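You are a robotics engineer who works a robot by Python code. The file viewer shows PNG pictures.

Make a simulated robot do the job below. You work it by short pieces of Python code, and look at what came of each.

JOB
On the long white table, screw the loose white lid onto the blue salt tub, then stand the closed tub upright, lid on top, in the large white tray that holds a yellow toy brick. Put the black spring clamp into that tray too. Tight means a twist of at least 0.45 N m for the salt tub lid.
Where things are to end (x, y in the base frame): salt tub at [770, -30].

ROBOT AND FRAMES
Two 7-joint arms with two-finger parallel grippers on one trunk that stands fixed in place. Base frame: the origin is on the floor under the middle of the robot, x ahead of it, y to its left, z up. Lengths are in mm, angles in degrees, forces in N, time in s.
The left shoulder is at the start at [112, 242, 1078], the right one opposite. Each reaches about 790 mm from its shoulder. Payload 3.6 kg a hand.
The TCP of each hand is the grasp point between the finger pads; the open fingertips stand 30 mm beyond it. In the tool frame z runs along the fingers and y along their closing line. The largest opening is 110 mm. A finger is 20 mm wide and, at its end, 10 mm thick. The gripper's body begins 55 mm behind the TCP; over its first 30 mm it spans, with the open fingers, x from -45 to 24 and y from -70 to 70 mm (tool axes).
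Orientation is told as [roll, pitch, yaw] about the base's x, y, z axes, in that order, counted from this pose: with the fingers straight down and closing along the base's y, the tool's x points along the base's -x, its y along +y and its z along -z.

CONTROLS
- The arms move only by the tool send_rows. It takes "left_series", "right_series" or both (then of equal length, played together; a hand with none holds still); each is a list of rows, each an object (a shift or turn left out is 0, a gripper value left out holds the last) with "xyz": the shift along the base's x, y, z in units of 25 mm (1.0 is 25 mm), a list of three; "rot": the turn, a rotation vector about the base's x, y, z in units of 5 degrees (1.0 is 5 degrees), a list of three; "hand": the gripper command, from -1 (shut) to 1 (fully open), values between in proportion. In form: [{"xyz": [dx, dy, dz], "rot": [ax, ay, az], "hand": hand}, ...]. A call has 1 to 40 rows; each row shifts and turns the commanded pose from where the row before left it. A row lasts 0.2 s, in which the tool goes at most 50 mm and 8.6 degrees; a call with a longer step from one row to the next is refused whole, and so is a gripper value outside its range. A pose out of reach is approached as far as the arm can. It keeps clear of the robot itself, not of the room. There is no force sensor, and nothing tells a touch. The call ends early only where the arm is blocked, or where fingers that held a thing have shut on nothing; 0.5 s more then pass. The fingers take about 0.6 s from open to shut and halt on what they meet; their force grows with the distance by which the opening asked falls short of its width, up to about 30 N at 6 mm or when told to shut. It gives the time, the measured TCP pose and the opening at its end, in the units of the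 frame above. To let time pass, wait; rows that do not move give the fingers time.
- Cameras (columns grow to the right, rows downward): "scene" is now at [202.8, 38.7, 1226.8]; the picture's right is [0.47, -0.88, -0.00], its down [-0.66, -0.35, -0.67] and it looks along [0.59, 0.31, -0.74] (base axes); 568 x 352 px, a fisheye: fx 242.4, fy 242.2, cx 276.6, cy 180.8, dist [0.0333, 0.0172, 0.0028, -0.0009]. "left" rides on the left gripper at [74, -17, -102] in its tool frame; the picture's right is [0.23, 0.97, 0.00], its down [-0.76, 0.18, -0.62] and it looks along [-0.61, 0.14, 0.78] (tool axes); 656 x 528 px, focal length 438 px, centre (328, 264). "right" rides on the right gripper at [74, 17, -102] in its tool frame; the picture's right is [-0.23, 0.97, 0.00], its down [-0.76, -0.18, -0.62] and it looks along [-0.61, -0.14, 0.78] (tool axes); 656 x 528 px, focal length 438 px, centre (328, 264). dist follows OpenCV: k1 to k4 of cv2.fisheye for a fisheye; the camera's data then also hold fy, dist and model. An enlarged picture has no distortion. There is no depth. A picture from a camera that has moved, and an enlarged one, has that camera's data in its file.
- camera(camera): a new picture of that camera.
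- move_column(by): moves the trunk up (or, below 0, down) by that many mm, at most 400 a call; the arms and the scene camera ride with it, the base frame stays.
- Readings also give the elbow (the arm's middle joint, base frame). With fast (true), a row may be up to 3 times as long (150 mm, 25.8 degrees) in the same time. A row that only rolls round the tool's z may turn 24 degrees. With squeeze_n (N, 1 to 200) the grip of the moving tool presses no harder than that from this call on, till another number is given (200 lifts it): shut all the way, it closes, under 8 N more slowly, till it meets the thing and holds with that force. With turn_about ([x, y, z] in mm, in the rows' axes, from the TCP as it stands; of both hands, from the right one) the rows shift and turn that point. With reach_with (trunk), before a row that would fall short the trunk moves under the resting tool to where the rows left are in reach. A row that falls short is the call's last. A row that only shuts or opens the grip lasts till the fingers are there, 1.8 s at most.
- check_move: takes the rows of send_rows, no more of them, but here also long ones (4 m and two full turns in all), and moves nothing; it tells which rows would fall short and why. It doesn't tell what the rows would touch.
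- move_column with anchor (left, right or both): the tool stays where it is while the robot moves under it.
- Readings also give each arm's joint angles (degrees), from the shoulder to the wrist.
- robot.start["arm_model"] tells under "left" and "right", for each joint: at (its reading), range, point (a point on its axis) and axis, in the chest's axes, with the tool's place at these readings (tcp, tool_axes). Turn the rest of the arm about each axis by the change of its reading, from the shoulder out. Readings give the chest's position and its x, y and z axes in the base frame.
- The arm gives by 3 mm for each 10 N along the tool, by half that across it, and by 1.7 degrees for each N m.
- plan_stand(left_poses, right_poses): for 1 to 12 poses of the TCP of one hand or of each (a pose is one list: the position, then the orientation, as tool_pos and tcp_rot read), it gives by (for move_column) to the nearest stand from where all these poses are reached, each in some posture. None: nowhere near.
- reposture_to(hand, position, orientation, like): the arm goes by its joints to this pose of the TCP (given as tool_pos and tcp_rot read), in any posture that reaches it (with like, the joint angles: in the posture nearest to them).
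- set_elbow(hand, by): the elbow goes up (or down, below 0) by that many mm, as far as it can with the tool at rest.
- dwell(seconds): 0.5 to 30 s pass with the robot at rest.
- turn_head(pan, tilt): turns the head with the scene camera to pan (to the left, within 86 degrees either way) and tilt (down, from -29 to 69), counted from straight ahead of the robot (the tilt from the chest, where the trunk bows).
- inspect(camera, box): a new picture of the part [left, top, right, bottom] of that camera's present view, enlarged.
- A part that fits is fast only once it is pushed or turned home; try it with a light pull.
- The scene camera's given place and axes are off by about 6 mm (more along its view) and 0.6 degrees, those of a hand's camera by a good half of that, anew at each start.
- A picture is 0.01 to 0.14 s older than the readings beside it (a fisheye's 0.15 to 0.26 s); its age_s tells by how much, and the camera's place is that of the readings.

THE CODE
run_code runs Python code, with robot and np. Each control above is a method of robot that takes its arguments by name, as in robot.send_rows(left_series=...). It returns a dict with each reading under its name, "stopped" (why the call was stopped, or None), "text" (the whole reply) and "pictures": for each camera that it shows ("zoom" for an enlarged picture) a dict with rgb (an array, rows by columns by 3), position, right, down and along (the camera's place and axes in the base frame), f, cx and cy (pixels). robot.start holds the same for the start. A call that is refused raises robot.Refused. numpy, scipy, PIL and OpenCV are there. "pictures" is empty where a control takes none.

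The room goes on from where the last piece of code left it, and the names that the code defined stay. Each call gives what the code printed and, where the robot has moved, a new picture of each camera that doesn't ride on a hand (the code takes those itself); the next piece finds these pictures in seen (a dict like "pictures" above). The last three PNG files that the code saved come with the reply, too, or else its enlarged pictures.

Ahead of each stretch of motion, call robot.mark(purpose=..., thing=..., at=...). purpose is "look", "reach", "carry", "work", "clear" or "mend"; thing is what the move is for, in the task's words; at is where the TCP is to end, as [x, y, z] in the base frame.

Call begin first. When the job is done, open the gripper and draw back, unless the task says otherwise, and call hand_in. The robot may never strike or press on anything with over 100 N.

Request:
begin()

```text
The code runs in /workdir/runs/start0.
t: 0.0
left_tool_pos: [436.4, 302.1, 1069.5]
left_tcp_rot: [0.1, 0.0, 0.1]
left_width: 110.0
left_joint angles: [141.3, 62.6, -98.6, 113.8, 163.9, -132.5, 101.9]
left_elbow: [251.2, 508.2, 1174.6]
right_tool_pos: [430.1, -100.7, 1071.2]
right_tcp_rot: [0.0, 0.2, 0.1]
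right_width: 109.9
right_joint angles: [137.8, 30.9, -93.6, 109.7, -96.5, 114.0, -138.9]
right_elbow: [351.3, -377.2, 1229.1]
trunk travel left (down, up): [-196.0, 567.0]
chest position: [93.1, -0.2, 1081.6]
chest axes: [[0.9664, 0.0002, -0.2569], [-0.0002, 1.0, -0.0001], [0.2569, 0.0001, 0.9664]]
head pan, tilt: [27.8, 48.0]
at 0 s; pictures: scene
```

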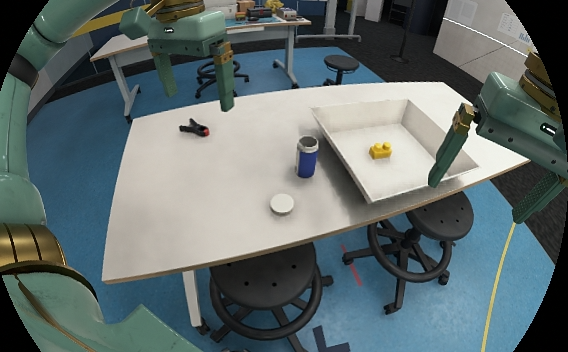

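```python
from PIL import Image
import pprint
print(robot.start.keys())
pprint.pprint({k:v for k,v in robot.start.items() if k not in('pictures','text')})
def info(p): return {k:v for k,v in p.items() if k!='rgb'}
def save(p,n): Image.fromarray(np.asarray(p['rgb']).astype(np.uint8)).save(n)
S0=robot.start['pictures']['scene'];print(info(S0))
L0=robot.camera(camera='left')['pictures']['left'];R0=robot.camera(camera='right')['pictures']['right']
print(info(L0),info(R0))
save(L0,'L0.png');save(R0,'R0.png')
Z=robot.inspect(camera='scene',box=[245,120,355,230])
print(Z['text'])
Z0=Z['pictures']['zoom'];print(info(Z0));save(Z0,'Z0.png')
```

```text
dict_keys(['stopped', 'text', 't', 'left_tool_pos', 'left_tcp_rot', 'left_width', 'left_joint angles', 'left_elbow', 'right_tool_pos', 'right_tcp_rot', 'right_width', 'right_joint angles', 'right_elbow', 'trunk travel left (down, up)', 'chest position', 'chest axes', 'head pan, tilt', 'pictures', 'arm_model'])
{'arm_model': {'left': {'at': [141.33,
                               62.64,
                               -98.65,
                               113.76,
                               163.86,
                               -132.5,
                               101.91],
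                        'axis': [[0.0, -1.0, -0.0001],
                                 [-0.7811, -0.0001, 0.6244],
                                 [-0.287, -0.8881, -0.3591],
                                 [0.6889, 0.0692, -0.7216],
                                 [-0.4937, 0.7737, -0.3971],
                                 [-0.9477, 0.1779, 0.2651],
                                 [-0.2574, 0.0002, 0.9663]],
                        'point': [[19.3, 173.6, 0.2],
                                  [19.3, 241.6, 0.2],
                                  [46.1, 324.7, 33.8],
                                  [128.2, 505.4, 129.5],
                                  [189.2, 452.5, 182.6],
                                  [285.9, 301.0, 260.4],
                                  [300.0, 301.0, 207.2]],
                        'range': [[-66.0, 170.0],
                                  [-23.0, 147.0],
                                  [-147.0, 147.0],
                                  [2.0, 144.0],
                                  [-164.0, 164.0],
                                  [-164.0, 164.0],
                                  [-172.0, 172.0]],
                        'slides': [False,
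                                   False,
                                   False,
                                   False,
                                   False,
                                   False,
                                   False],
                        'tcp': [334.8, 300.9, 76.8],
                        'tool_axes': [[-0.9663, -0.0011, -0.2574],
                                      [-0.001, 1.0, -0.0005],
                                      [0.2574, -0.0002, -0.9663]]},
               'right': {'at': [137.78,
                                30.9,
                                -93.64,
                                109.72,
                                -96.53,
                                114.0,
                                -138.86],
                         'axis': [[0.0, -1.0, -0.0001],
                                  [0.7409, 0.0001, -0.6716],
                                  [0.5763, -0.5136, 0.6357],
                                  [-0.7175, 0.0545, 0.6944],
                                  [0.1738, 0.9794, 0.1028],
                                  [-0.4227, 0.6518, -0.6296],
                                  [0.2564, 0.0, -0.9666]],
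                         'point': [[19.3, -173.8, 0.1],
                                   [19.3, -241.8, 0.1],
                                   [73.2, -289.9, 59.6],
                                   [210.5, -377.1, 208.3],
                                   [246.2, -292.5, 238.5],
                                   [280.2, -100.7, 258.7],
                                   [294.3, -100.7, 205.5]],
                         'range': [[-66.0, 170.0],
                                   [-23.0, 147.0],
                                   [-147.0, 147.0],
                                   [2.0, 144.0],
                                   [-164.0, 164.0],
                                   [-164.0, 164.0],
                                   [-172.0, 172.0]],
                         'slides': [False,
                                    False,
                                    False,
                                    False,
                                    False,
                                    False,
                                    False],
                         'tcp': [329.0, -100.7, 75.0],
                         'tool_axes': [[-0.9666, -0.0005, -0.2564],
                                       [-0.0005, 1.0, -0.0001],
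                                       [0.2564, 0.0, -0.9666]]}},
 'chest axes': [[0.9664, 0.0002, -0.2569],
                [-0.0002, 1.0, -0.0001],
                [0.2569, 0.0001, 0.9664]],
 'chest position': [93.1, -0.2, 1081.6],
 'head pan, tilt': [27.8, 48.0],
 'left_elbow': [251.2, 508.2, 1174.6],
 'left_joint angles': [141.3, 62.6, -98.6, 113.8, 163.9, -132.5, 101.9],
 'left_tcp_rot': [0.1, 0.0, 0.1],
 'left_tool_pos': [436.4, 302.1, 1069.5],
 'left_width': 110.0,
 'right_elbow': [351.3, -377.2, 1229.1],
 'right_joint angles': [137.8, 30.9, -93.6, 109.7, -96.5, 114.0, -138.9],
 'right_tcp_rot': [0.0, 0.2, 0.1],
 'right_tool_pos': [430.1, -100.7, 1071.2],
 'right_width': 109.9,
 'stopped': None,
 't': 0.0,
 'trunk travel left (down, up)': [-196.0, 567.0]}
{'position': array([ 202.8,   38.7, 1226.8]), 'right': array([ 4.661e-01, -8.847e-01, -2.000e-04]), 'down': array([-0.6577, -0.3463, -0.6689]), 'along': array([ 0.5918,  0.3119, -0.7433]), 'f': 242.4, 'cx': 276.6, 'cy': 180.8, 'fy': 242.2, 'dist': array([ 0.0333,  0.0172,  0.0028, -0.0009]), 'model': 'fisheye', 'age_s': 0.199}
{'position': array([ 362.2,  284.9, 1171.8]), 'right': array([-2.279e-01,  9.736e-01,  7.000e-04]), 'down': array([0.762 , 0.178 , 0.6227]), 'along': array([ 0.6062,  0.1424, -0.7825]), 'f': 437.7, 'cx': 328.0, 'cy': 264.0, 'age_s': 0.044} {'position': array([ 356.8,  -82. , 1170.8]), 'right': array([ 2.271e-01,  9.739e-01, -5.000e-04]), 'down': array([ 0.762 , -0.1773,  0.6227]), 'along': array([ 0.6064, -0.1418, -0.7824]), 'f': 437.7, 'cx': 328.0, 'cy': 264.0, 'age_s': 0.022}
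4.91 times; it has an f, cx and cy of its own
{'position': array([ 202.8,   38.7, 1226.8]), 'right': array([ 4.661e-01, -8.847e-01, -2.000e-04]), 'down': array([-0.6577, -0.3463, -0.6689]), 'along': array([ 0.5918,  0.3119, -0.7433]), 'f': 1190.7, 'cx': 160.6, 'cy': 314.9, 'age_s': 0.199}
at 0 s; pictures: L0.png, R0.png, Z0.png
```

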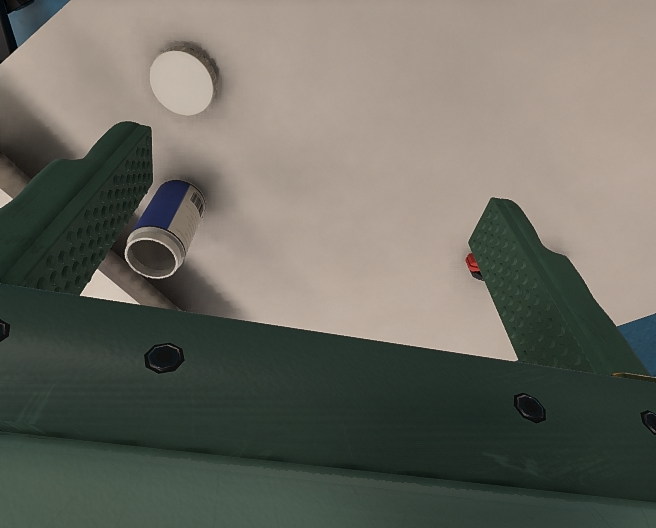

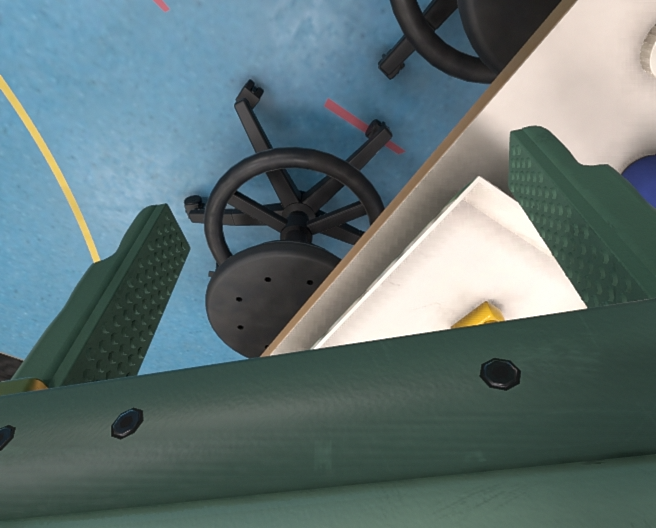

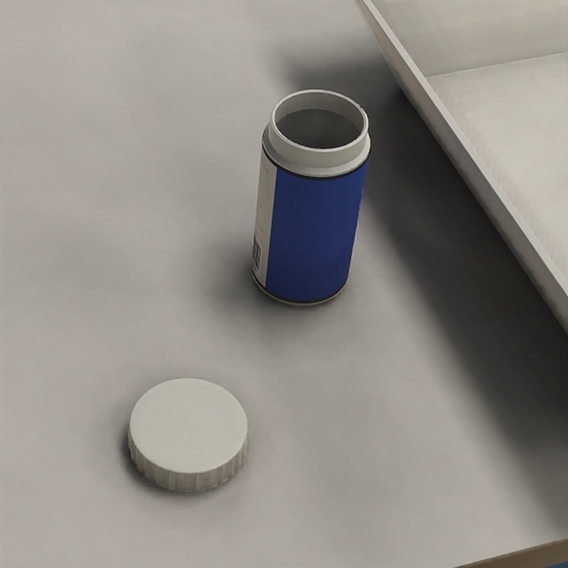

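```python
def zoom(cam,box,n=None):
    p=robot.inspect(camera=cam,box=box)['pictures']['zoom']
    if n: save(p,n)
    print(n,p['rgb'].shape,p['f'],p['cx'],p['cy'])
    return p
Zc=zoom('scene',[165,100,225,160],'Zc.png')
Zt=zoom('scene',[300,80,500,220],'Zt.png')
ZL=zoom('left',[90,30,350,290],'ZL.png')
print(info(Zc),info(Zt),info(ZL))
```

```text
Zc.png (568, 568, 3) 1937.8 987.3 726.1
Zt.png (568, 568, 3) 465.7 -45.4 371.6
ZL.png (528, 656, 3) 888.9 547.3 475.2
{'position': array([ 202.8,   38.7, 1226.8]), 'right': array([ 4.661e-01, -8.847e-01, -2.000e-04]), 'down': array([-0.6577, -0.3463, -0.6689]), 'along': array([ 0.5918,  0.3119, -0.7433]), 'f': 1937.8, 'cx': 987.3, 'cy': 726.1, 'age_s': 0.199} {'position': array([ 202.8,   38.7, 1226.8]), 'right': array([ 4.661e-01, -8.847e-01, -2.000e-04]), 'down': array([-0.6577, -0.3463, -0.6689]), 'along': array([ 0.5918,  0.3119, -0.7433]), 'f': 465.7, 'cx': -45.4, 'cy': 371.6, 'age_s': 0.199} {'position': array([ 362.2,  284.9, 1171.8]), 'right': array([-2.279e-01,  9.736e-01,  7.000e-04]), 'down': array([0.762 , 0.178 , 0.6227]), 'along': array([ 0.6062,  0.1424, -0.7825]), 'f': 888.9, 'cx': 547.3, 'cy': 475.2, 'age_s': 0.044}
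at 0 s; pictures: Zc.png, Zt.png, ZL.png
```

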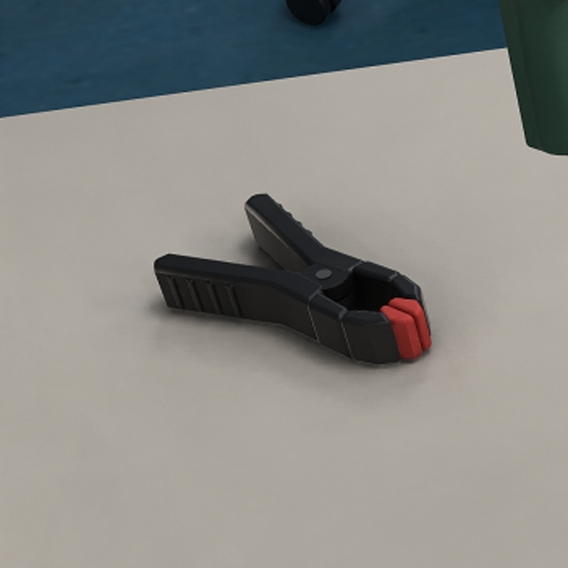

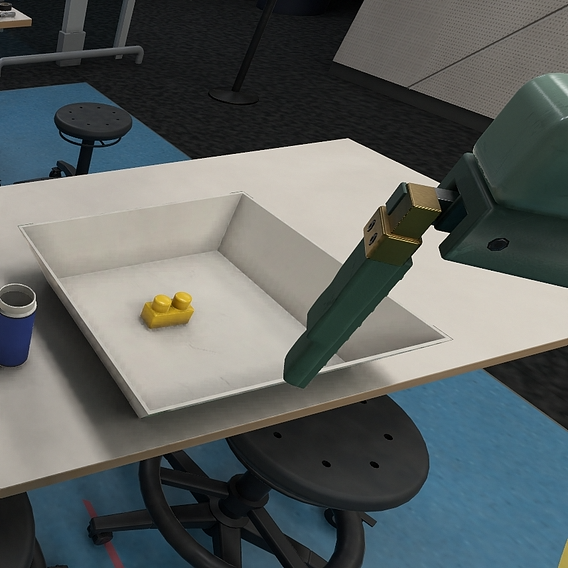

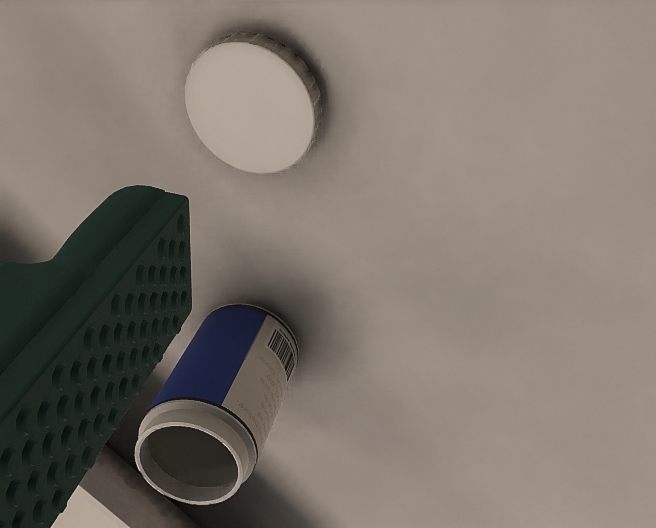

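```python
def ray(p,u,v):
    d=np.array(p['along'])+np.array(p['right'])*(u-p['cx'])/p['f']+np.array(p['down'])*(v-p['cy'])/p['f']
    return np.array(p['position'],float),d/np.linalg.norm(d)
def tri(*obs):
    A=np.zeros((3,3));b=np.zeros(3);rs=[ray(*o) for o in obs]
    for o,d in rs:
        M=np.eye(3)-np.outer(d,d);A+=M;b+=M@o
    x=np.linalg.solve(A,b)
    return x.round(1),[round(float(np.linalg.norm(np.cross(x-o,d))),1) for o,d in rs]
def onz(p,u,v,z):
    o,d=ray(p,u,v);return (o+d*(z-o[2])/d[2])
def proj(p,X):
    X=np.atleast_2d(X)-np.array(p['position'])
    z=X@np.array(p['along'])
    return np.stack([p['cx']+p['f']*(X@np.array(p['right']))/z,p['cy']+p['f']*(X@np.array(p['down']))/z],1)
np.set_printoptions(suppress=True,precision=2)
print('lid top',tri((Z0,188,425),(ZL,250,108)))
print('tub top',tri((Z0,320,120),(ZL,188,463)))
Za=zoom('scene',[285,130,335,180],'Za.png')
Zb=zoom('scene',[260,182,305,227],'Zb.png')
ZLa=zoom('left',[110,170,225,285],'ZLa.png')
ZLb=zoom('left',[130,25,240,135])
```

```text
lid top (array([505. , 185.4, 773.9]), [2.3, 2.3])
tub top (array([637.2, 183.3, 860.8]), [3.7, 3.7])
Za.png (568, 568, 3) 2118.9 -16.1 516.9
Zb.png (568, 568, 3) 2118.9 231.3 73.1
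ZLa.png (528, 656, 3) 2009.7 1064.9 431.6
None (528, 656, 3) 2101.1 1014.4 1147.2
at 0 s; pictures: Za.png, Zb.png, ZLa.png
```

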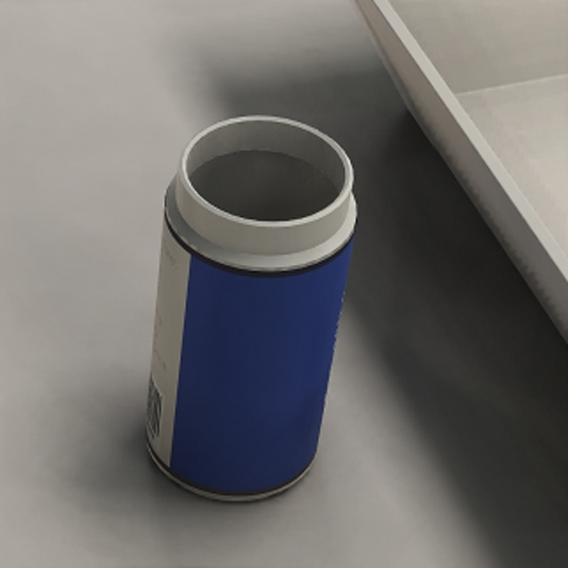

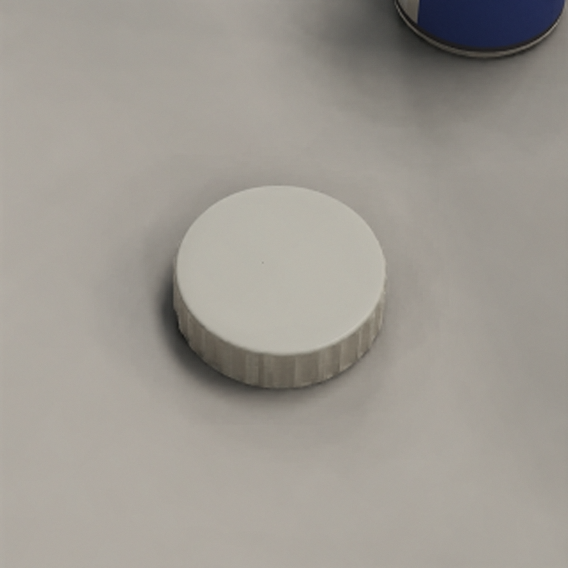

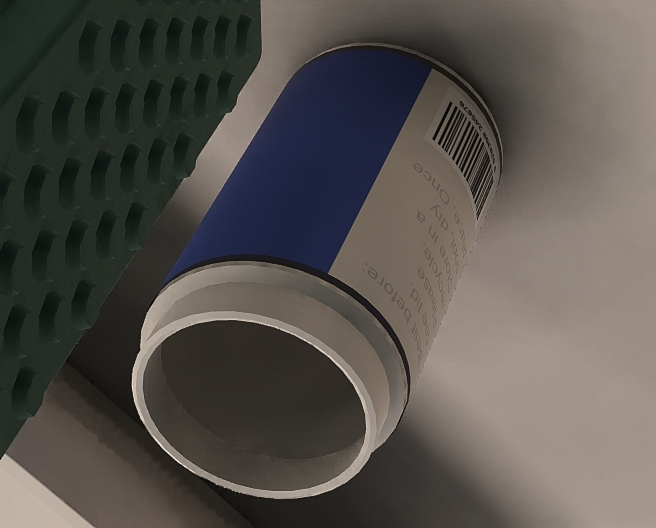

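```python
from scipy.optimize import least_squares
def circ_on(p,pts,z):
    P=np.array([onz(p,u,v,z)[:2] for u,v in pts])
    r=least_squares(lambda q:np.linalg.norm(P-q[:2],axis=1)-q[2],[*P.mean(0),25])
    return r.x.round(1),np.abs(r.fun).max().round(2)
rimS=[(177,168),(255,116),(353,177),(275,227),(200,133),(330,140),(200,205),(335,210)]
rimL=[(132,388),(230,311),(376,425),(280,498),(160,333),(340,355),(165,455),(352,473)]
for z in (850,855,860,865,870): print(z,circ_on(Za,rimS,z),circ_on(ZLa,rimL,z))
lidS=[(176,265),(280,185),(385,270),(280,355),(205,210),(355,210),(205,329),(357,328)]
lidL=[(185,95),(238,42),(315,120),(262,173),(200,57),(293,66),(207,150),(300,158)]
for z in (765,770,775,780): print(z,circ_on(Zb,lidS,z),circ_on(ZL,lidL,z))
botS=[(148,452),(170,480),(205,497),(240,501),(280,493),(310,470)]
botL=[(310,60),(360,42),(420,52),(470,85),(498,130),(502,165)]
for z in (745,750,755,760,765): print(z,circ_on(Za,botS,z),circ_on(ZLa,botL,z))
lbS=[(180,330),(205,363),(240,382),(280,388),(325,380),(360,358),(383,322)]
for z in (750,755,760,765): print(z,circ_on(Zb,lbS,z))
shS=[(166,222),(190,252),(230,272),(265,276),(310,268),(345,246)]
for z in (835,840,845,850): print('sh',z,circ_on(Za,shS,z))
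print('tray corner',tri((Zt,143,414),(R0,478,177)))
print('brick',onz(Zt,167,315,775))
for uv in [(18,225),(244,191),(453,338),(143,414)]: print(onz(Zt,*uv,830))
for uv in [(57,277),(219,249),(140,417)]: print(onz(Zt,*uv,760))
for uv in [(160,262),(257,198),(323,273),(400,305),(312,297),(360,263),(345,318),(397,275)]: print(onz(Zc,*uv,778))
for uv in [(168,308),(318,340),(352,358),(408,360)]: print(onz(Zc,*uv,757))
```

```text
850 (array([655.1, 187.9,  24.4]), np.float64(0.42)) (array([643. , 182.1,  24. ]), np.float64(0.72))
855 (array([649.1, 186. ,  24.1]), np.float64(0.42)) (array([638.6, 183.7,  23.6]), np.float64(0.71))
860 (array([643.1, 184. ,  23.8]), np.float64(0.41)) (array([634.3, 185.3,  23.2]), np.float64(0.7))
865 (array([637.1, 182. ,  23.5]), np.float64(0.41)) (array([629.9, 186.9,  22.9]), np.float64(0.69))
870 (array([631.1, 180. ,  23.1]), np.float64(0.4)) (array([625.5, 188.5,  22.5]), np.float64(0.68))
765 (array([514.1, 187.8,  28.5]), np.float64(0.25)) (array([507.1, 184.7,  28.1]), np.float64(0.83))
770 (array([510.8, 186.2,  28.2]), np.float64(0.25)) (array([505.3, 185.9,  27.7]), np.float64(0.81))
775 (array([507.4, 184.6,  27.9]), np.float64(0.25)) (array([503.5, 187.1,  27.4]), np.float64(0.8))
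780 (array([504. , 183. ,  27.6]), np.float64(0.24)) (array([501.7, 188.3,  27. ]), np.float64(0.79))
745 (array([652.9, 187.5,  27.5]), np.float64(0.11)) (array([641.7, 182.6,  26.4]), np.float64(0.08))
750 (array([648.2, 185.9,  27.2]), np.float64(0.11)) (array([638.4, 183.8,  26. ]), np.float64(0.07))
755 (array([643.5, 184.4,  26.9]), np.float64(0.11)) (array([635.2, 185. ,  25.7]), np.float64(0.07))
760 (array([638.9, 182.8,  26.6]), np.float64(0.11)) (array([631.9, 186.2,  25.4]), np.float64(0.07))
765 (array([634.2, 181.3,  26.3]), np.float64(0.11)) (array([628.6, 187.4,  25.1]), np.float64(0.07))
750 (array([514.3, 188. ,  29.3]), np.float64(0.13))
755 (array([511.1, 186.4,  28.9]), np.float64(0.13))
760 (array([507.8, 184.9,  28.6]), np.float64(0.13))
765 (array([504.5, 183.3,  28.3]), np.float64(0.13))
sh 835 (array([654.7, 188.1,  27. ]), np.float64(0.33))
sh 840 (array([648.9, 186.2,  26.6]), np.float64(0.33))
sh 845 (array([643.1, 184.3,  26.3]), np.float64(0.32))
sh 850 (array([637.4, 182.4,  25.9]), np.float64(0.32))
tray corner (array([552.6,   1.4, 836.9]), [0.5, 0.5])
brick [806.24   4.91 775.  ]
[845.04 262.49 830.  ]
[1134.5   -46.22  830.  ]
[ 852.33 -309.41  830.  ]
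[558.26   0.45 830.  ]
[838.98 182.95 760.  ]
[1049.95  -42.94  760.  ]
[614.56  -4.06 760.  ]
[626.44 633.4  778.  ]
[679.16 630.53 778.  ]
[650.81 571.11 778.  ]
[648.28 530.59 778.  ]
[636.44 564.26 778.  ]
[662.92 562.64 778.  ]
[631.82 543.91 778.  ]
[663.36 544.4  778.  ]
[623.76 635.4  757.  ]
[635.55 567.43 757.  ]
[632.77 547.81 757.  ]
[642.02 527.49 757.  ]
at 0 s; pictures: none, as the robot has not moved
```

```python
from scipy.spatial.transform import Rotation as Rot
RB=np.diag([-1.,1,-1])
def Rof(rpy): return Rot.from_euler('xyz',rpy,degrees=True).as_matrix()@RB
def rpyof(R): return Rot.from_matrix(R@RB).as_euler('xyz',degrees=True)
def side(head,p,camup=True):
    h=np.radians(head);p=np.radians(p)
    z=np.array([np.cos(h)*np.cos(p),np.sin(h)*np.cos(p),-np.sin(p)])
    x=np.array([np.cos(h)*np.sin(p),np.sin(h)*np.sin(p),np.cos(p)])*(1 if camup else -1)
    return np.stack([x,np.cross(z,x),z],1)
def ps(**k):
    try:
        r=robot.plan_stand(**k);return r['text']
    except robot.Refused as e: return 'REF '+str(e)
for h in('right','left'):
  for P in ([505,186,790],[635,185,880],[635,185,910],[770,-30,885],[740,30,990],[650,570,790],[830,110,800]):
    print(h,P,ps(**{h+'_poses':[P+[0,0,0]]}))
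Zk=zoom('scene',[345,115,425,195],'Zk.png')
```

```text
right [505, 186, 790] by: -100.0
right [635, 185, 880] by: None
right [635, 185, 910] by: None
right [770, -30, 885] by: None
right [740, 30, 990] by: None
right [650, 570, 790] by: None
right [830, 110, 800] by: None
left [505, 186, 790] by: 0.0
left [635, 185, 880] by: -100.0
left [635, 185, 910] by: -100.0
left [770, -30, 885] by: None
left [740, 30, 990] by: None
left [650, 570, 790] by: None
left [830, 110, 800] by: None
Zk.png (568, 568, 3) 1362.5 -394.8 452.4
at 0 s; pictures: scene, Zk.png
```

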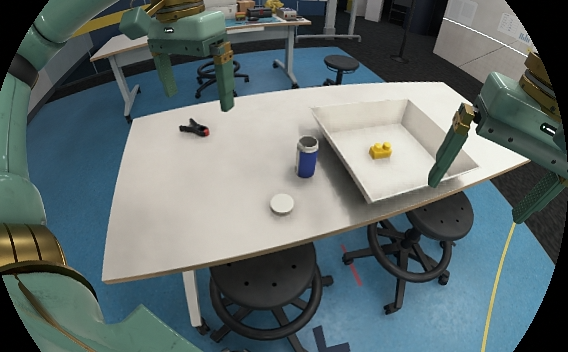

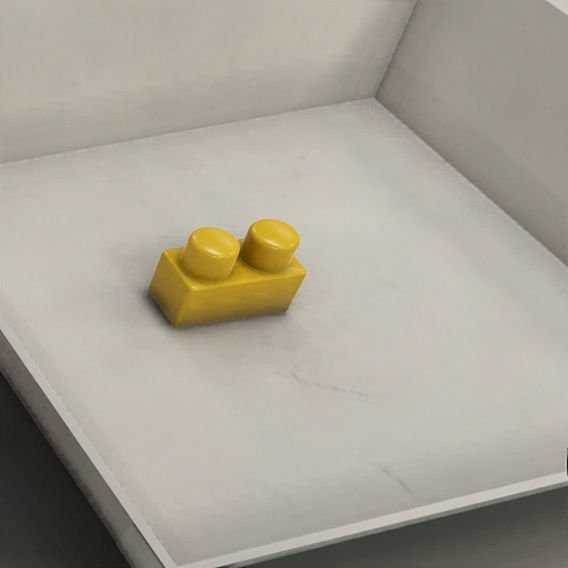

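```python
Zh=zoom('scene',[100,0,250,125],'Zh.png')
Zr=zoom('scene',[410,10,568,230],'Zr.png')
for uv in [(149,291),(176,326),(286,312)]: print(onz(Zk,*uv,760))
for uv in [(163,250),(191,287),(307,271)]: print(onz(Zk,*uv,784))
print(robot.start['text'])
r=robot.check_move(right_series=[{'xyz':[(770-430)/25,(70)/25,(885-1071)/25]}]);print(r['text'])
r=robot.check_move(left_series=[{'xyz':[(650-436)/25,(570-302)/25,(790-1069)/25]}]);print(r['text'])
r=robot.check_move(left_series=[{'xyz':[(635-436)/25,(185-302)/25,(880-1069)/25]}]);print(r['text'])
```

```text
Zh.png (568, 568, 3) 593.2 634.1 678.6
Zr.png (568, 568, 3) 132.4 283.8 283.8
[804.27  38.57 760.  ]
[783.85  20.47 760.  ]
[820.47 -26.68 760.  ]
[808.07  39.49 784.  ]
[785.93  21.02 784.  ]
[824.99 -27.41 784.  ]
t: 0.0
left_tool_pos: [436.4, 302.1, 1069.5]
left_tcp_rot: [0.1, 0.0, 0.1]
left_width: 110.0
left_joint angles: [141.3, 62.6, -98.6, 113.8, 163.9, -132.5, 101.9]
left_elbow: [251.2, 508.2, 1174.6]
right_tool_pos: [430.1, -100.7, 1071.2]
right_tcp_rot: [0.0, 0.2, 0.1]
right_width: 109.9
right_joint angles: [137.8, 30.9, -93.6, 109.7, -96.5, 114.0, -138.9]
right_elbow: [351.3, -377.2, 1229.1]
trunk travel left (down, up): [-196.0, 567.0]
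chest position: [93.1, -0.2, 1081.6]
chest axes: [[0.9664, 0.0002, -0.2569], [-0.0002, 1.0, -0.0001], [0.2569, 0.0001, 0.9664]]
head pan, tilt: [27.8, 48.0]
right hand would fall short: row 1 (row 1: joint 7 at its end (1 is at the shoulder); short by 132.0 mm and 1.0 degrees; no clear posture reaches the last pose from here; with reach_with the robot looks for a place from which the rows are in reach)
left hand would fall short: row 1 (row 1: the arm is stretched; short by 43.0 mm and 0.0 degrees; the last pose is in reach with the trunk moved by -100.0 mm; with reach_with the robot looks for a place from which the rows are in reach)
every row is in reach
at 0 s; pictures: scene, Zh.png, Zr.png
```

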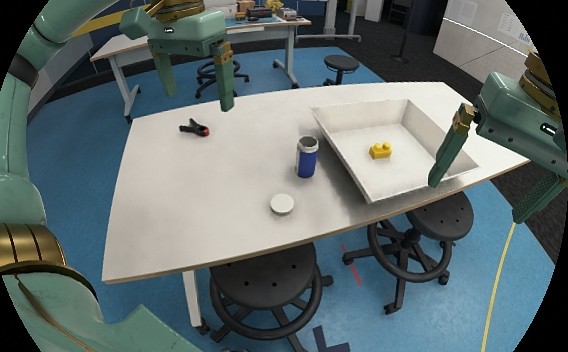

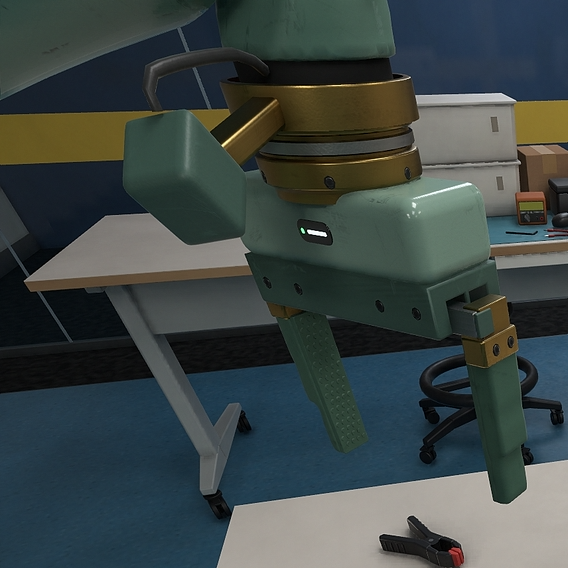

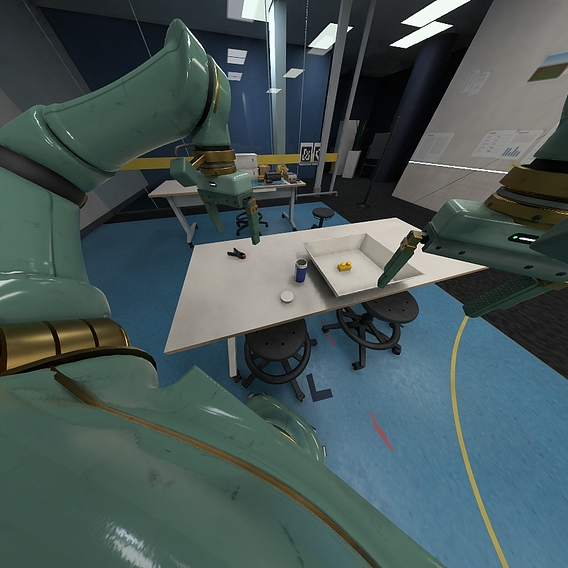

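```python
AM=robot.start['arm_model']
ST=robot.start
def chest(st=None):
    st=st or ST
    return np.array(st['chest position']),np.array(st['chest axes']).T
def fk(h,q,ch=None,full=False):
    m=AM[h];cp,cR=ch or chest()
    R=np.eye(3);t=np.zeros(3);pts=[];axs=[]
    for i in range(7):
        a=np.array(m['axis'][i]);a/=np.linalg.norm(a);p=np.array(m['point'][i])
        pts.append(cp+cR@(R@p+t));axs.append(cR@R@a)
        Ri=Rot.from_rotvec(a*np.radians(q[i]-m['at'][i])).as_matrix()
        t=t+R@(p-Ri@p);R=R@Ri
    P=cp+cR@(R@np.array(m['tcp'])+t);RR=cR@R@np.array(m['tool_axes']).T
    return (P,RR,np.array(pts),np.array(axs)) if full else (P,RR)
for h in('left','right'):
    P,R,pts,_=fk(h,ST[h+'_joint angles'],full=True);print(P,rpyof(R),pts[3],pts[5])
def ik(h,P,R,q0,ch=None,w=0.02):
    lo,hi=np.array(AM[h]['range']).T
    q0=np.clip(q0,lo+.1,hi-.1)
    def f(q):
        p,r=fk(h,q,ch)
        return np.r_[p-P,Rot.from_matrix(r@R.T).as_rotvec()*300,w*(q-q0)]
    s=least_squares(f,q0,bounds=(lo,hi),max_nfev=60)
    return s.x,np.linalg.norm(s.fun[:6])
def family(h,P,R,n=25,ch=None):
    rng=np.random.default_rng(0);lo,hi=np.array(AM[h]['range']).T;out=[]
    for i in range(n):
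        q,e=ik(h,np.array(P,float),R,rng.uniform(lo,hi),ch,w=0.005)
        if e<1: out.append((q,fk(h,q,ch,True)[2][3]))
    out.sort(key=lambda a:(np.sign(a[0][5]),a[1][2]))
    for q,e in out: print(q.round(0),e.round(0))
print('left at tub');family('left',[635,185,880],Rof([0,0,0]),14)
print('right side camup');family('right',[625,178,805],side(35,15),14)
print('right side camdown');family('right',[625,178,805],side(35,25,False),14)
print('right tray camup');family('right',[765,-30,815],side(5,30),14)
```

```text
[ 436.14  300.36 1069.79] [-0.02 -0.01 -0.03] [ 250.35  505.12 1173.82] [ 436.11  300.46 1259.78]
[ 430.28 -100.7  1069.92] [0.04 0.02 0.08] [ 350.05 -377.24 1228.96] [ 430.27 -100.84 1259.98]
left at tub
[ 77.  13. -34.  70. 147. 164. 135.] [395. 297. 954.]
[  88.   23.  -59.   70. -164.  134.  169.] [ 400.  340. 1003.]
[ 108.   27.  -97.   70. -118.  104. -170.] [ 403.  357. 1089.]
[ 117.   25. -114.   70. -100.   92. -167.] [ 402.  347. 1128.]
right side camup
[  40.  -21.  -35.   68.   -5.  -30. -161.] [ 255. -114.  829.]
[  39.  -23.  -32.   68.   -3.  -30. -166.] [ 248. -106.  830.]
[  50.  -11.  -54.   68.   -9.  -35. -129.] [ 300. -158.  841.]
[ 74.  -4. -91.  68. 150.  46.  75.] [ 377. -192.  918.]
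right side camdown
[ 60.  -9. -64.  69.  10. -49.  56.] [ 337. -170.  871.]
[ 61.  -8. -65.  69.  11. -49.  58.] [ 340. -172.  873.]
[ 77.  -4. -90.  69.  16. -49.  85.] [ 386. -189.  934.]
[ 83.  -5. -98.  69.  17. -49.  94.] [ 397. -187.  959.]
[  51.  -14.  -50.   69.  162.   48. -166.] [ 303. -144.  849.]
right tray camup
[  64.   -3.  -43.   58.    8.  -58. -121.] [ 362. -207.  892.]
[ 70.   2. -57.  58. 164.  58.  39.] [ 378. -229.  912.]
[ 101.    3. -121.   58. -164.   48.   87.] [ 423. -232. 1040.]
[ 101.    3. -121.   58. -164.   48.   87.] [ 423. -232. 1040.]
[ 101.    3. -121.   58. -164.   48.   87.] [ 423. -232. 1040.]
at 0 s; pictures: none, as the robot has not moved
```

```python
def cm(**k):
    try: return robot.check_move(**k)['text']
    except robot.Refused as e: return 'REF '+str(e)
LP=np.array(ST['left_tool_pos']);RP=np.array(ST['right_tool_pos'])
for P in ([700,242,885],[720,242,885],[740,242,885],[760,242,885],[780,242,885],[800,242,885],[740,242,790],[760,242,790],[780,242,790],[800,242,790],[770,-30,885]):
    print(P,cm(left_series=[{'xyz':list((np.array(P)-LP)/25)}]))
import cv2
def sray(p,u,v):
    K=np.array([[p['f'],0,p['cx']],[0,p['fy'],p['cy']],[0,0,1]])
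    x=cv2.fisheye.undistortPoints(np.array([[[u,v]]],float),K,np.array(p['dist']))[0,0]
    d=p['along']+p['right']*x[0]+p['down']*x[1];return p['position'],d/np.linalg.norm(d)
def sonz(p,u,v,z):
    o,d=sray(p,u,v);return o+d*(z-o[2])/d[2]
for uv in [(103,280),(133,119),(443,82),(300,238),(528,158)]: print(sonz(S0,*uv,757))
```

```text
[700, 242, 885] every row is in reach
[720, 242, 885] left hand would fall short: row 1 (row 1: the arm is stretched; short by 7.0 mm and 0.0 degrees; the last pose is in reach with the trunk moved by -150.0 mm; with reach_with the robot looks for a place from which the rows are in reach)
[740, 242, 885] left hand would fall short: row 1 (row 1: the arm is stretched; short by 30.0 mm and 0.0 degrees; the last pose is in reach with the trunk moved by -100.0 mm; with reach_with the robot looks for a place from which the rows are in reach)
[760, 242, 885] left hand would fall short: row 1 (row 1: the arm is stretched; short by 54.0 mm and 0.0 degrees; the last pose is in reach with the trunk moved by -150.0 mm; with reach_with the robot looks for a place from which the rows are in reach)
[780, 242, 885] left hand would fall short: row 1 (row 1: the arm is stretched; short by 76.0 mm and 0.0 degrees; no clear posture reaches the last pose from here; with reach_with the robot looks for a place from which the rows are in reach)
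[800, 242, 885] left hand would fall short: row 1 (row 1: the arm is stretched; short by 99.0 mm and 0.0 degrees; no clear posture reaches the last pose from here; with reach_with the robot looks for a place from which the rows are in reach)
[740, 242, 790] left hand would fall short: row 1 (row 1: the arm is stretched; short by 40.0 mm and 0.0 degrees; the last pose is in reach with the trunk moved by -100.0 mm; with reach_with the robot looks for a place from which the rows are in reach)
[760, 242, 790] left hand would fall short: row 1 (row 1: the arm is stretched; short by 63.0 mm and 0.0 degrees; the last pose is in reach with the trunk moved by -100.0 mm; with reach_with the robot looks for a place from which the rows are in reach)
[780, 242, 790] left hand would fall short: row 1 (row 1: the arm is stretched; short by 87.0 mm and 0.0 degrees; the last pose is in reach with the trunk moved by -150.0 mm; with reach_with the robot looks for a place from which the rows are in reach)
[800, 242, 790] left hand would fall short: row 1 (row 1: the arm is stretched; short by 110.0 mm and 0.0 degrees; no clear posture reaches the last pose from here; with reach_with the robot looks for a place from which the rows are in reach)
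[770, -30, 885] left hand would fall short: row 1 (row 1: the arm is stretched; short by 130.0 mm and 0.0 degrees; no clear posture reaches the last pose from here; with reach_with the robot looks for a place from which the rows are in reach)
[132.06 439.95 757.  ]
[603.92 904.86 757.  ]
[1722.88 -264.49  757.  ]
[451.75 112.14 757.  ]
[1206.17 -671.86  757.  ]
at 0 s; pictures: scene
```

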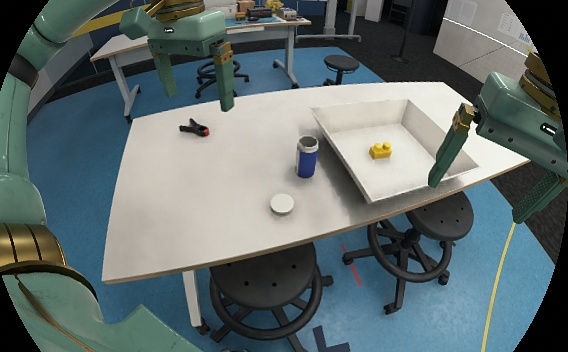

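```python
def pose(P,R): return [float(x) for x in P]+[float(x) for x in rpyof(R)]
Lp=[pose([505,186,790],Rof([0,0,50])),pose([635,185,880],Rof([0,0,80])),pose([635,185,920],Rof([0,0,-200])),pose([648,562,788],side(90,65)),pose([795,88,792],side(15,65)),pose([780,110,900],side(15,65))]
Rp=[pose([626,182,807],side(22,12)),pose([630,183,820],side(22,40)),pose([766,-30,823],side(0,40)),pose([740,0,930],side(5,40))]
print(ps(left_poses=Lp,right_poses=Rp))
for p in Lp: print(np.array(p),ps(left_poses=[p]))
for p in Rp: print(np.array(p),ps(right_poses=[p]))
for pit in (70,65,60,55):
    print(pit,ps(left_poses=[pose([648,562,788],side(90,pit))]),ps(left_poses=[pose([790,88,792],side(15,pit))]),ps(left_poses=[pose([790,88,890],side(15,pit))]))
```

```text
by: None
[505. 186. 790.   0.   0.  50.] by: 0.0
[635. 185. 880.   0.   0.  80.] by: -100.0
[635. 185. 920.   0.   0. 160.] by: -100.0
[648. 562. 788.   0.  25. -90.] by: -100.0
[ 795.   88.  792.    0.   25. -165.] by: None
[ 780.  110.  900.    0.   25. -165.] by: None
[ 626.  182.  807.    0.   78. -158.] by: -100.0
[ 630.  183.  820.    0.   50. -158.] by: -100.0
[766. -30. 823.   0.  50. 180.] by: -100.0
[ 740.    0.  930.    0.   50. -175.] by: -100.0
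70 by: -100.0 by: None by: None
65 by: -100.0 by: None by: None
60 by: -100.0 by: -100.0 by: None
55 by: -100.0 by: -100.0 by: -100.0
at 0 s; pictures: scene
```

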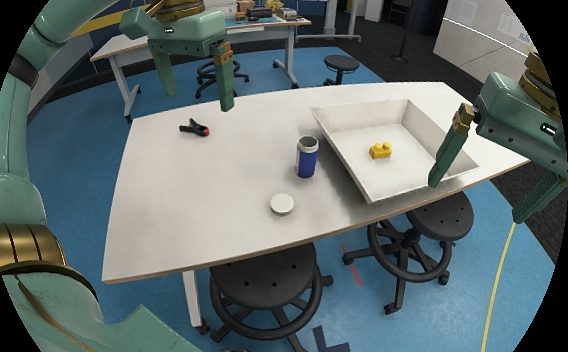

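```python
robot.mark(purpose='reach',thing='white lid',at=[505,186,790])
r=robot.move_column(by=-100);ST=r;print(r['text'])
def cam(c,n=None):
    p=robot.camera(camera=c)['pictures'][c]
    if n: save(p,n)
    return p
L1=cam('left','L1.png');R1=cam('right','R1.png');ST1=r
print(info(L1),info(R1))
```

```text
t: 1.9
left_tool_pos: [443.4, 300.9, 964.5]
left_tcp_rot: [0.0, 0.8, 0.1]
left_width: 110.0
left_joint angles: [169.4, 64.3, -119.9, 121.3, 163.7, -122.0, 95.1]
left_elbow: [255.0, 513.3, 1099.4]
right_tool_pos: [429.5, -101.2, 971.0]
right_tcp_rot: [0.0, -0.2, -0.1]
right_width: 109.9
right_joint angles: [142.9, 32.5, -85.6, 118.1, -97.2, 117.5, -131.2]
right_elbow: [396.9, -383.0, 1119.4]
trunk travel left (down, up): [-96.0, 667.0]
chest position: [138.1, 0.2, 982.5]
chest axes: [[0.9237, 0.0, -0.3831], [0.0, 1.0, 0.0], [0.3831, 0.0, 0.9237]]
head pan, tilt: [27.8, 48.0]
{'position': array([ 371.2,  283.6, 1067.6]), 'right': array([-0.23,  0.97,  0.  ]), 'down': array([0.77, 0.18, 0.61]), 'along': array([ 0.59,  0.14, -0.79]), 'f': 437.7, 'cx': 328.0, 'cy': 264.0, 'age_s': 0.041} {'position': array([ 356. ,  -82.8, 1073.7]), 'right': array([0.23, 0.97, 0.  ]), 'down': array([ 0.76, -0.18,  0.63]), 'along': array([ 0.61, -0.14, -0.78]), 'f': 437.7, 'cx': 328.0, 'cy': 264.0, 'age_s': 0.052}
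at 2 s; pictures: scene, L1.png, R1.png
```

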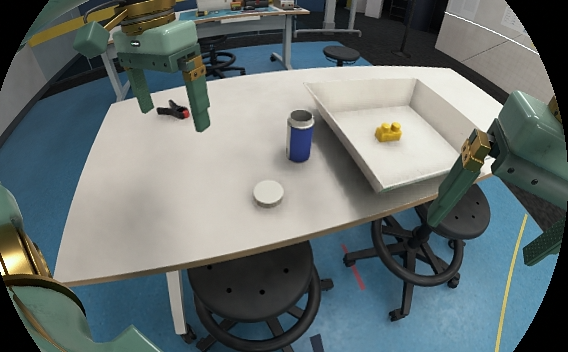

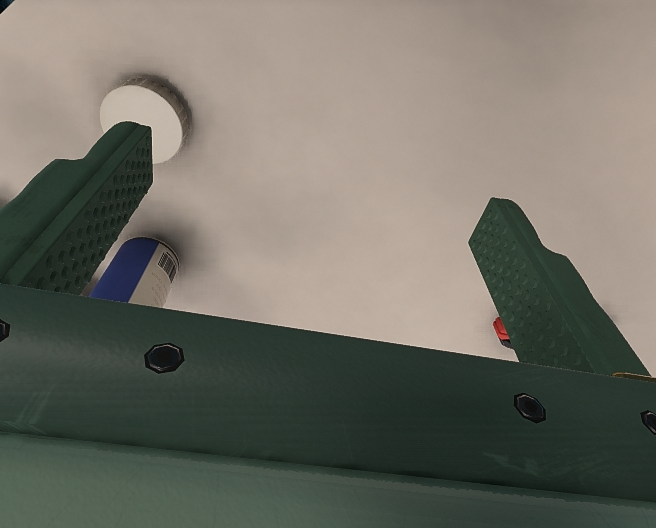

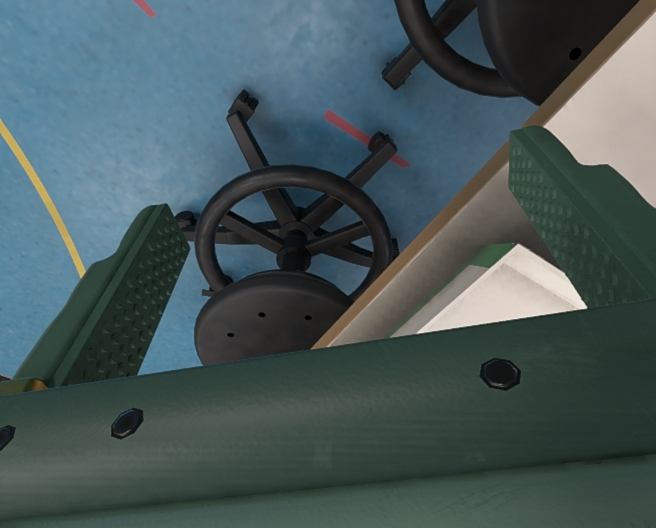

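```python
S1=seen['scene']
Z1a=zoom('scene',[270,105,330,165]);Z1b=zoom('scene',[240,165,300,225]);Z1c=zoom('scene',[145,80,205,140]);Z1t=zoom('scene',[295,70,435,210],'Z1t.png')
ZL1b=zoom('left',[85,60,205,180]);ZL1a=zoom('left',[80,210,200,330])
from scipy.spatial.transform import Slerp
def cur(h): return np.array(ST[h+'_tool_pos'],float),Rof(ST[h+'_tcp_rot'])
def hcmd(w): return float(np.clip(w/55-1,-1,1))
def rows_from(P0,R0,poses):
    out=[]
    for P,R,w in poses:
        d={'xyz':[float(x) for x in (np.array(P)-P0)/25],'rot':[float(x) for x in Rot.from_matrix(R@R0.T).as_rotvec(degrees=True)/5]}
        if w is not None: d['hand']=hcmd(w)
        out.append(d);P0,R0=np.array(P,float),R
    return out
def ease(n,a=0.6):
    t=np.arange(1,n+1)/n;return (1-a)*t+a*(3*t**2-2*t**3)
def bez(C,s):
    C=[np.array(c,float) for c in C]
    while len(C)>1: C=[(1-s)*a+s*b for a,b in zip(C,C[1:])]
    return C[0]
def rint(R0,R1,s): return Rot.from_rotvec(Rot.from_matrix(R1@R0.T).as_rotvec()*s).as_matrix()@R0
def path(P0,R0,ctrl,R1,n,w0=None,w1=None,a=0.6):
    return [(bez([P0]+list(ctrl),s),rint(R0,R1,s),None if w1 is None else w0+(w1-w0)*s) for s in ease(n,a)]
def sim(h,poses,q=None,show=1):
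    q=np.array(ST[h+'_joint angles'] if q is None else q)
    for i,(P,R,w) in enumerate(poses):
        q,e=ik(h,P,R,q,w=0.05)
        if show and (i%show==0 or i==len(poses)-1): print(i,q.round(0),round(e,1),fk(h,q,full=True)[2][3].round(0))
    return q
def brief(r):
    print('t',r['t'],'stopped',r['stopped'])
    for h in('left','right'): print(h,r[h+'_tool_pos'],r[h+'_tcp_rot'],r[h+'_width'],r[h+'_joint angles'],r[h+'_elbow'])
def go(**k):
    global ST
    r=robot.send_rows(**k);ST=r;brief(r);return r
P0,R0_=cur('left')
pa=path(P0,R0_,[[500,200,930],[505,186,830]],Rof([0,0,65]),11,110,84)
q=sim('left',pa,show=2)
pb=path(pa[-1][0],pa[-1][1],[[520,186,930],[635,185,910]],Rof([0,0,65]),6)
q=sim('left',pb,q,show=2)
print(cm(left_series=rows_from(P0,R0_,pa+pb)))
print('right pre');family('right',[560,155,822],side(22,12),14)
```

```text
None (568, 568, 3) 2118.9 69.4 699.5
None (568, 568, 3) 2118.9 343.3 157.0
None (568, 568, 3) 1749.4 1103.4 859.3
Z1t.png (568, 568, 3) 779.1 -59.5 449.3
None (528, 656, 3) 1926.0 1133.2 897.6
None (528, 656, 3) 1926.0 1155.2 237.6
0 [ 168.   62. -120.  121.  162. -119.   97.] 0.0 [ 263.  506. 1106.]
2 [ 165.   56. -120.  120.  157. -110.  106.] 0.0 [ 287.  487. 1120.]
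4 [ 161.   49. -122.  119.  151. -100.  118.] 0.0 [ 314.  462. 1131.]
6 [ 158.   44. -125.  118.  145.  -91.  132.] 0.0 [ 339.  440. 1135.]
8 [ 154.   40. -128.  118.  139.  -83.  144.] 0.0 [ 357.  425. 1132.]
10 [ 152.   38. -130.  119.  135.  -78.  152.] 0.0 [ 367.  416. 1128.]
0 [ 155.   38. -129.  117.  139.  -81.  151.] 0.0 [ 361.  415. 1136.]
2 [ 157.   35. -127.  106.  149.  -89.  146.] 0.0 [ 361.  401. 1150.]
4 [ 151.   28. -125.   87.  153.  -95.  138.] 0.0 [ 390.  369. 1140.]
5 [ 148.   26. -125.   80.  154.  -97.  135.] 0.0 [ 403.  356. 1131.]
every row is in reach
right pre
[  37.  -20.  -52.  104.  -19.  -69. -132.] [ 244. -111.  704.]
[  45.  -15.  -57.  104.  -14.  -76. -121.] [ 281. -136.  708.]
[ 62.  -7. -70. 104. 127.  90.  30.] [ 359. -178.  745.]
at 2 s; pictures: scene, Z1t.png
```

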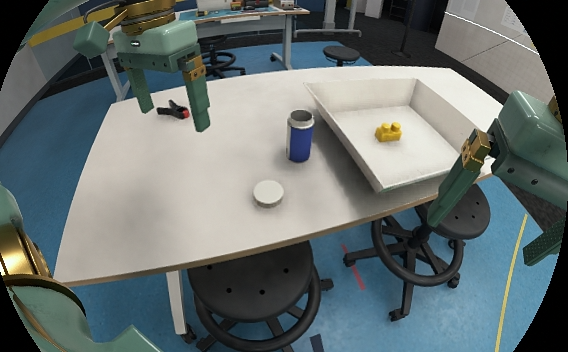

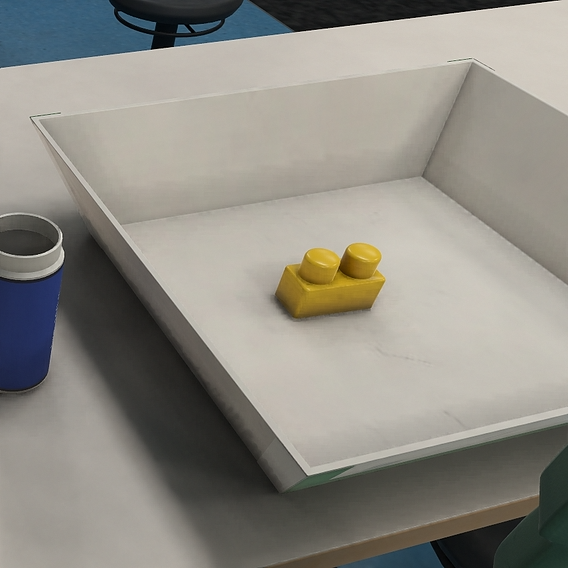

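```python
robot.mark(purpose='reach',thing='white lid',at=[505,186,790])
r=go(left_series=rows_from(P0,R0_,pa));ST2=r
L2=cam('left','L2.png');print(info(L2))
```

```text
t 5.2 stopped None
left [504.6, 186.1, 830.8] [0.0, 0.3, 64.9] 84.3 [143.6, 43.0, -118.4, 119.1, 133.3, -88.4, 158.8] [373.6, 433.9, 1089.7]
right [430.5, -100.5, 969.4] [0.0, -0.1, -0.1] 109.9 [142.9, 32.5, -85.7, 118.1, -97.2, 117.5, -131.3] [396.3, -381.9, 1117.5]
{'position': array([488.7, 112.7, 932.3]), 'right': array([-0.98,  0.21,  0.  ]), 'down': array([0.17, 0.77, 0.62]), 'along': array([ 0.13,  0.61, -0.79]), 'f': 437.7, 'cx': 328.0, 'cy': 264.0, 'age_s': 0.035}
at 5 s; pictures: scene, L2.png
```

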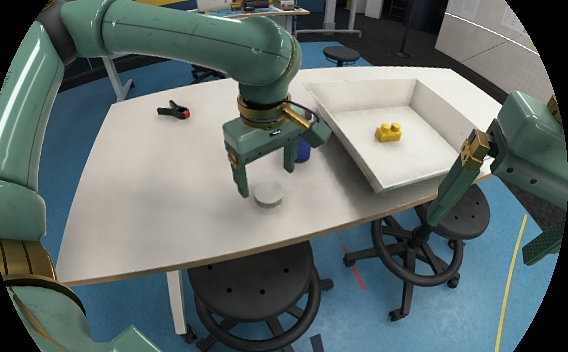

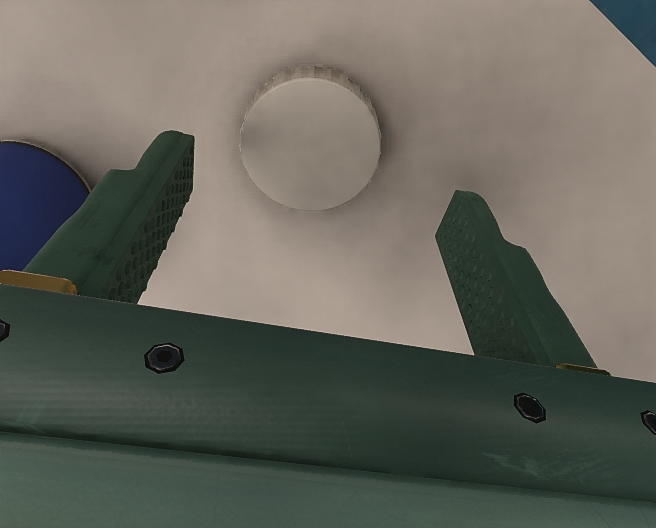

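```python
ZL2b=zoom('left',[220,45,400,225],'ZL2b.png');ZL2a=zoom('left',[0,110,210,280],'ZL2a.png')
def mosaic(ps_,n,cols=2):
    ims=[np.asarray(p['rgb'] if isinstance(p,dict) else p).astype(np.uint8) for p in ps_]
    H=max(i.shape[0] for i in ims);W=max(i.shape[1] for i in ims)
    M=np.zeros((H*((len(ims)+cols-1)//cols),W*cols,3),np.uint8)
    for k,i in enumerate(ims): M[(k//cols)*H:(k//cols)*H+i.shape[0],(k%cols)*W:(k%cols)*W+i.shape[1]]=i
    Image.fromarray(M).save(n)
mosaic([ZL1b,ZL1a,ZLb,Z1a],'M.png')
l2=[(240,147),(310,78),(380,143),(312,210),(260,97),(360,97),(262,192),(360,190)]
for z in (768,772,776,780): print(z,circ_on(L2,l2,z),circ_on(ZL,lidL,z))
```

```text
ZL2b.png (528, 656, 3) 1284.0 380.8 642.4
ZL2a.png (528, 656, 3) 1359.5 1018.7 478.3
768 (array([509.9, 181.7,  27.6]), np.float64(0.41)) (array([506. , 185.4,  27.9]), np.float64(0.82))
772 (array([509.4, 180. ,  26.9]), np.float64(0.4)) (array([504.6, 186.4,  27.6]), np.float64(0.81))
776 (array([508.9, 178.4,  26.2]), np.float64(0.39)) (array([503.2, 187.4,  27.3]), np.float64(0.8))
780 (array([508.4, 176.7,  25.6]), np.float64(0.38)) (array([501.7, 188.3,  27. ]), np.float64(0.79))
at 5 s; pictures: ZL2b.png, ZL2a.png, M.png
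```

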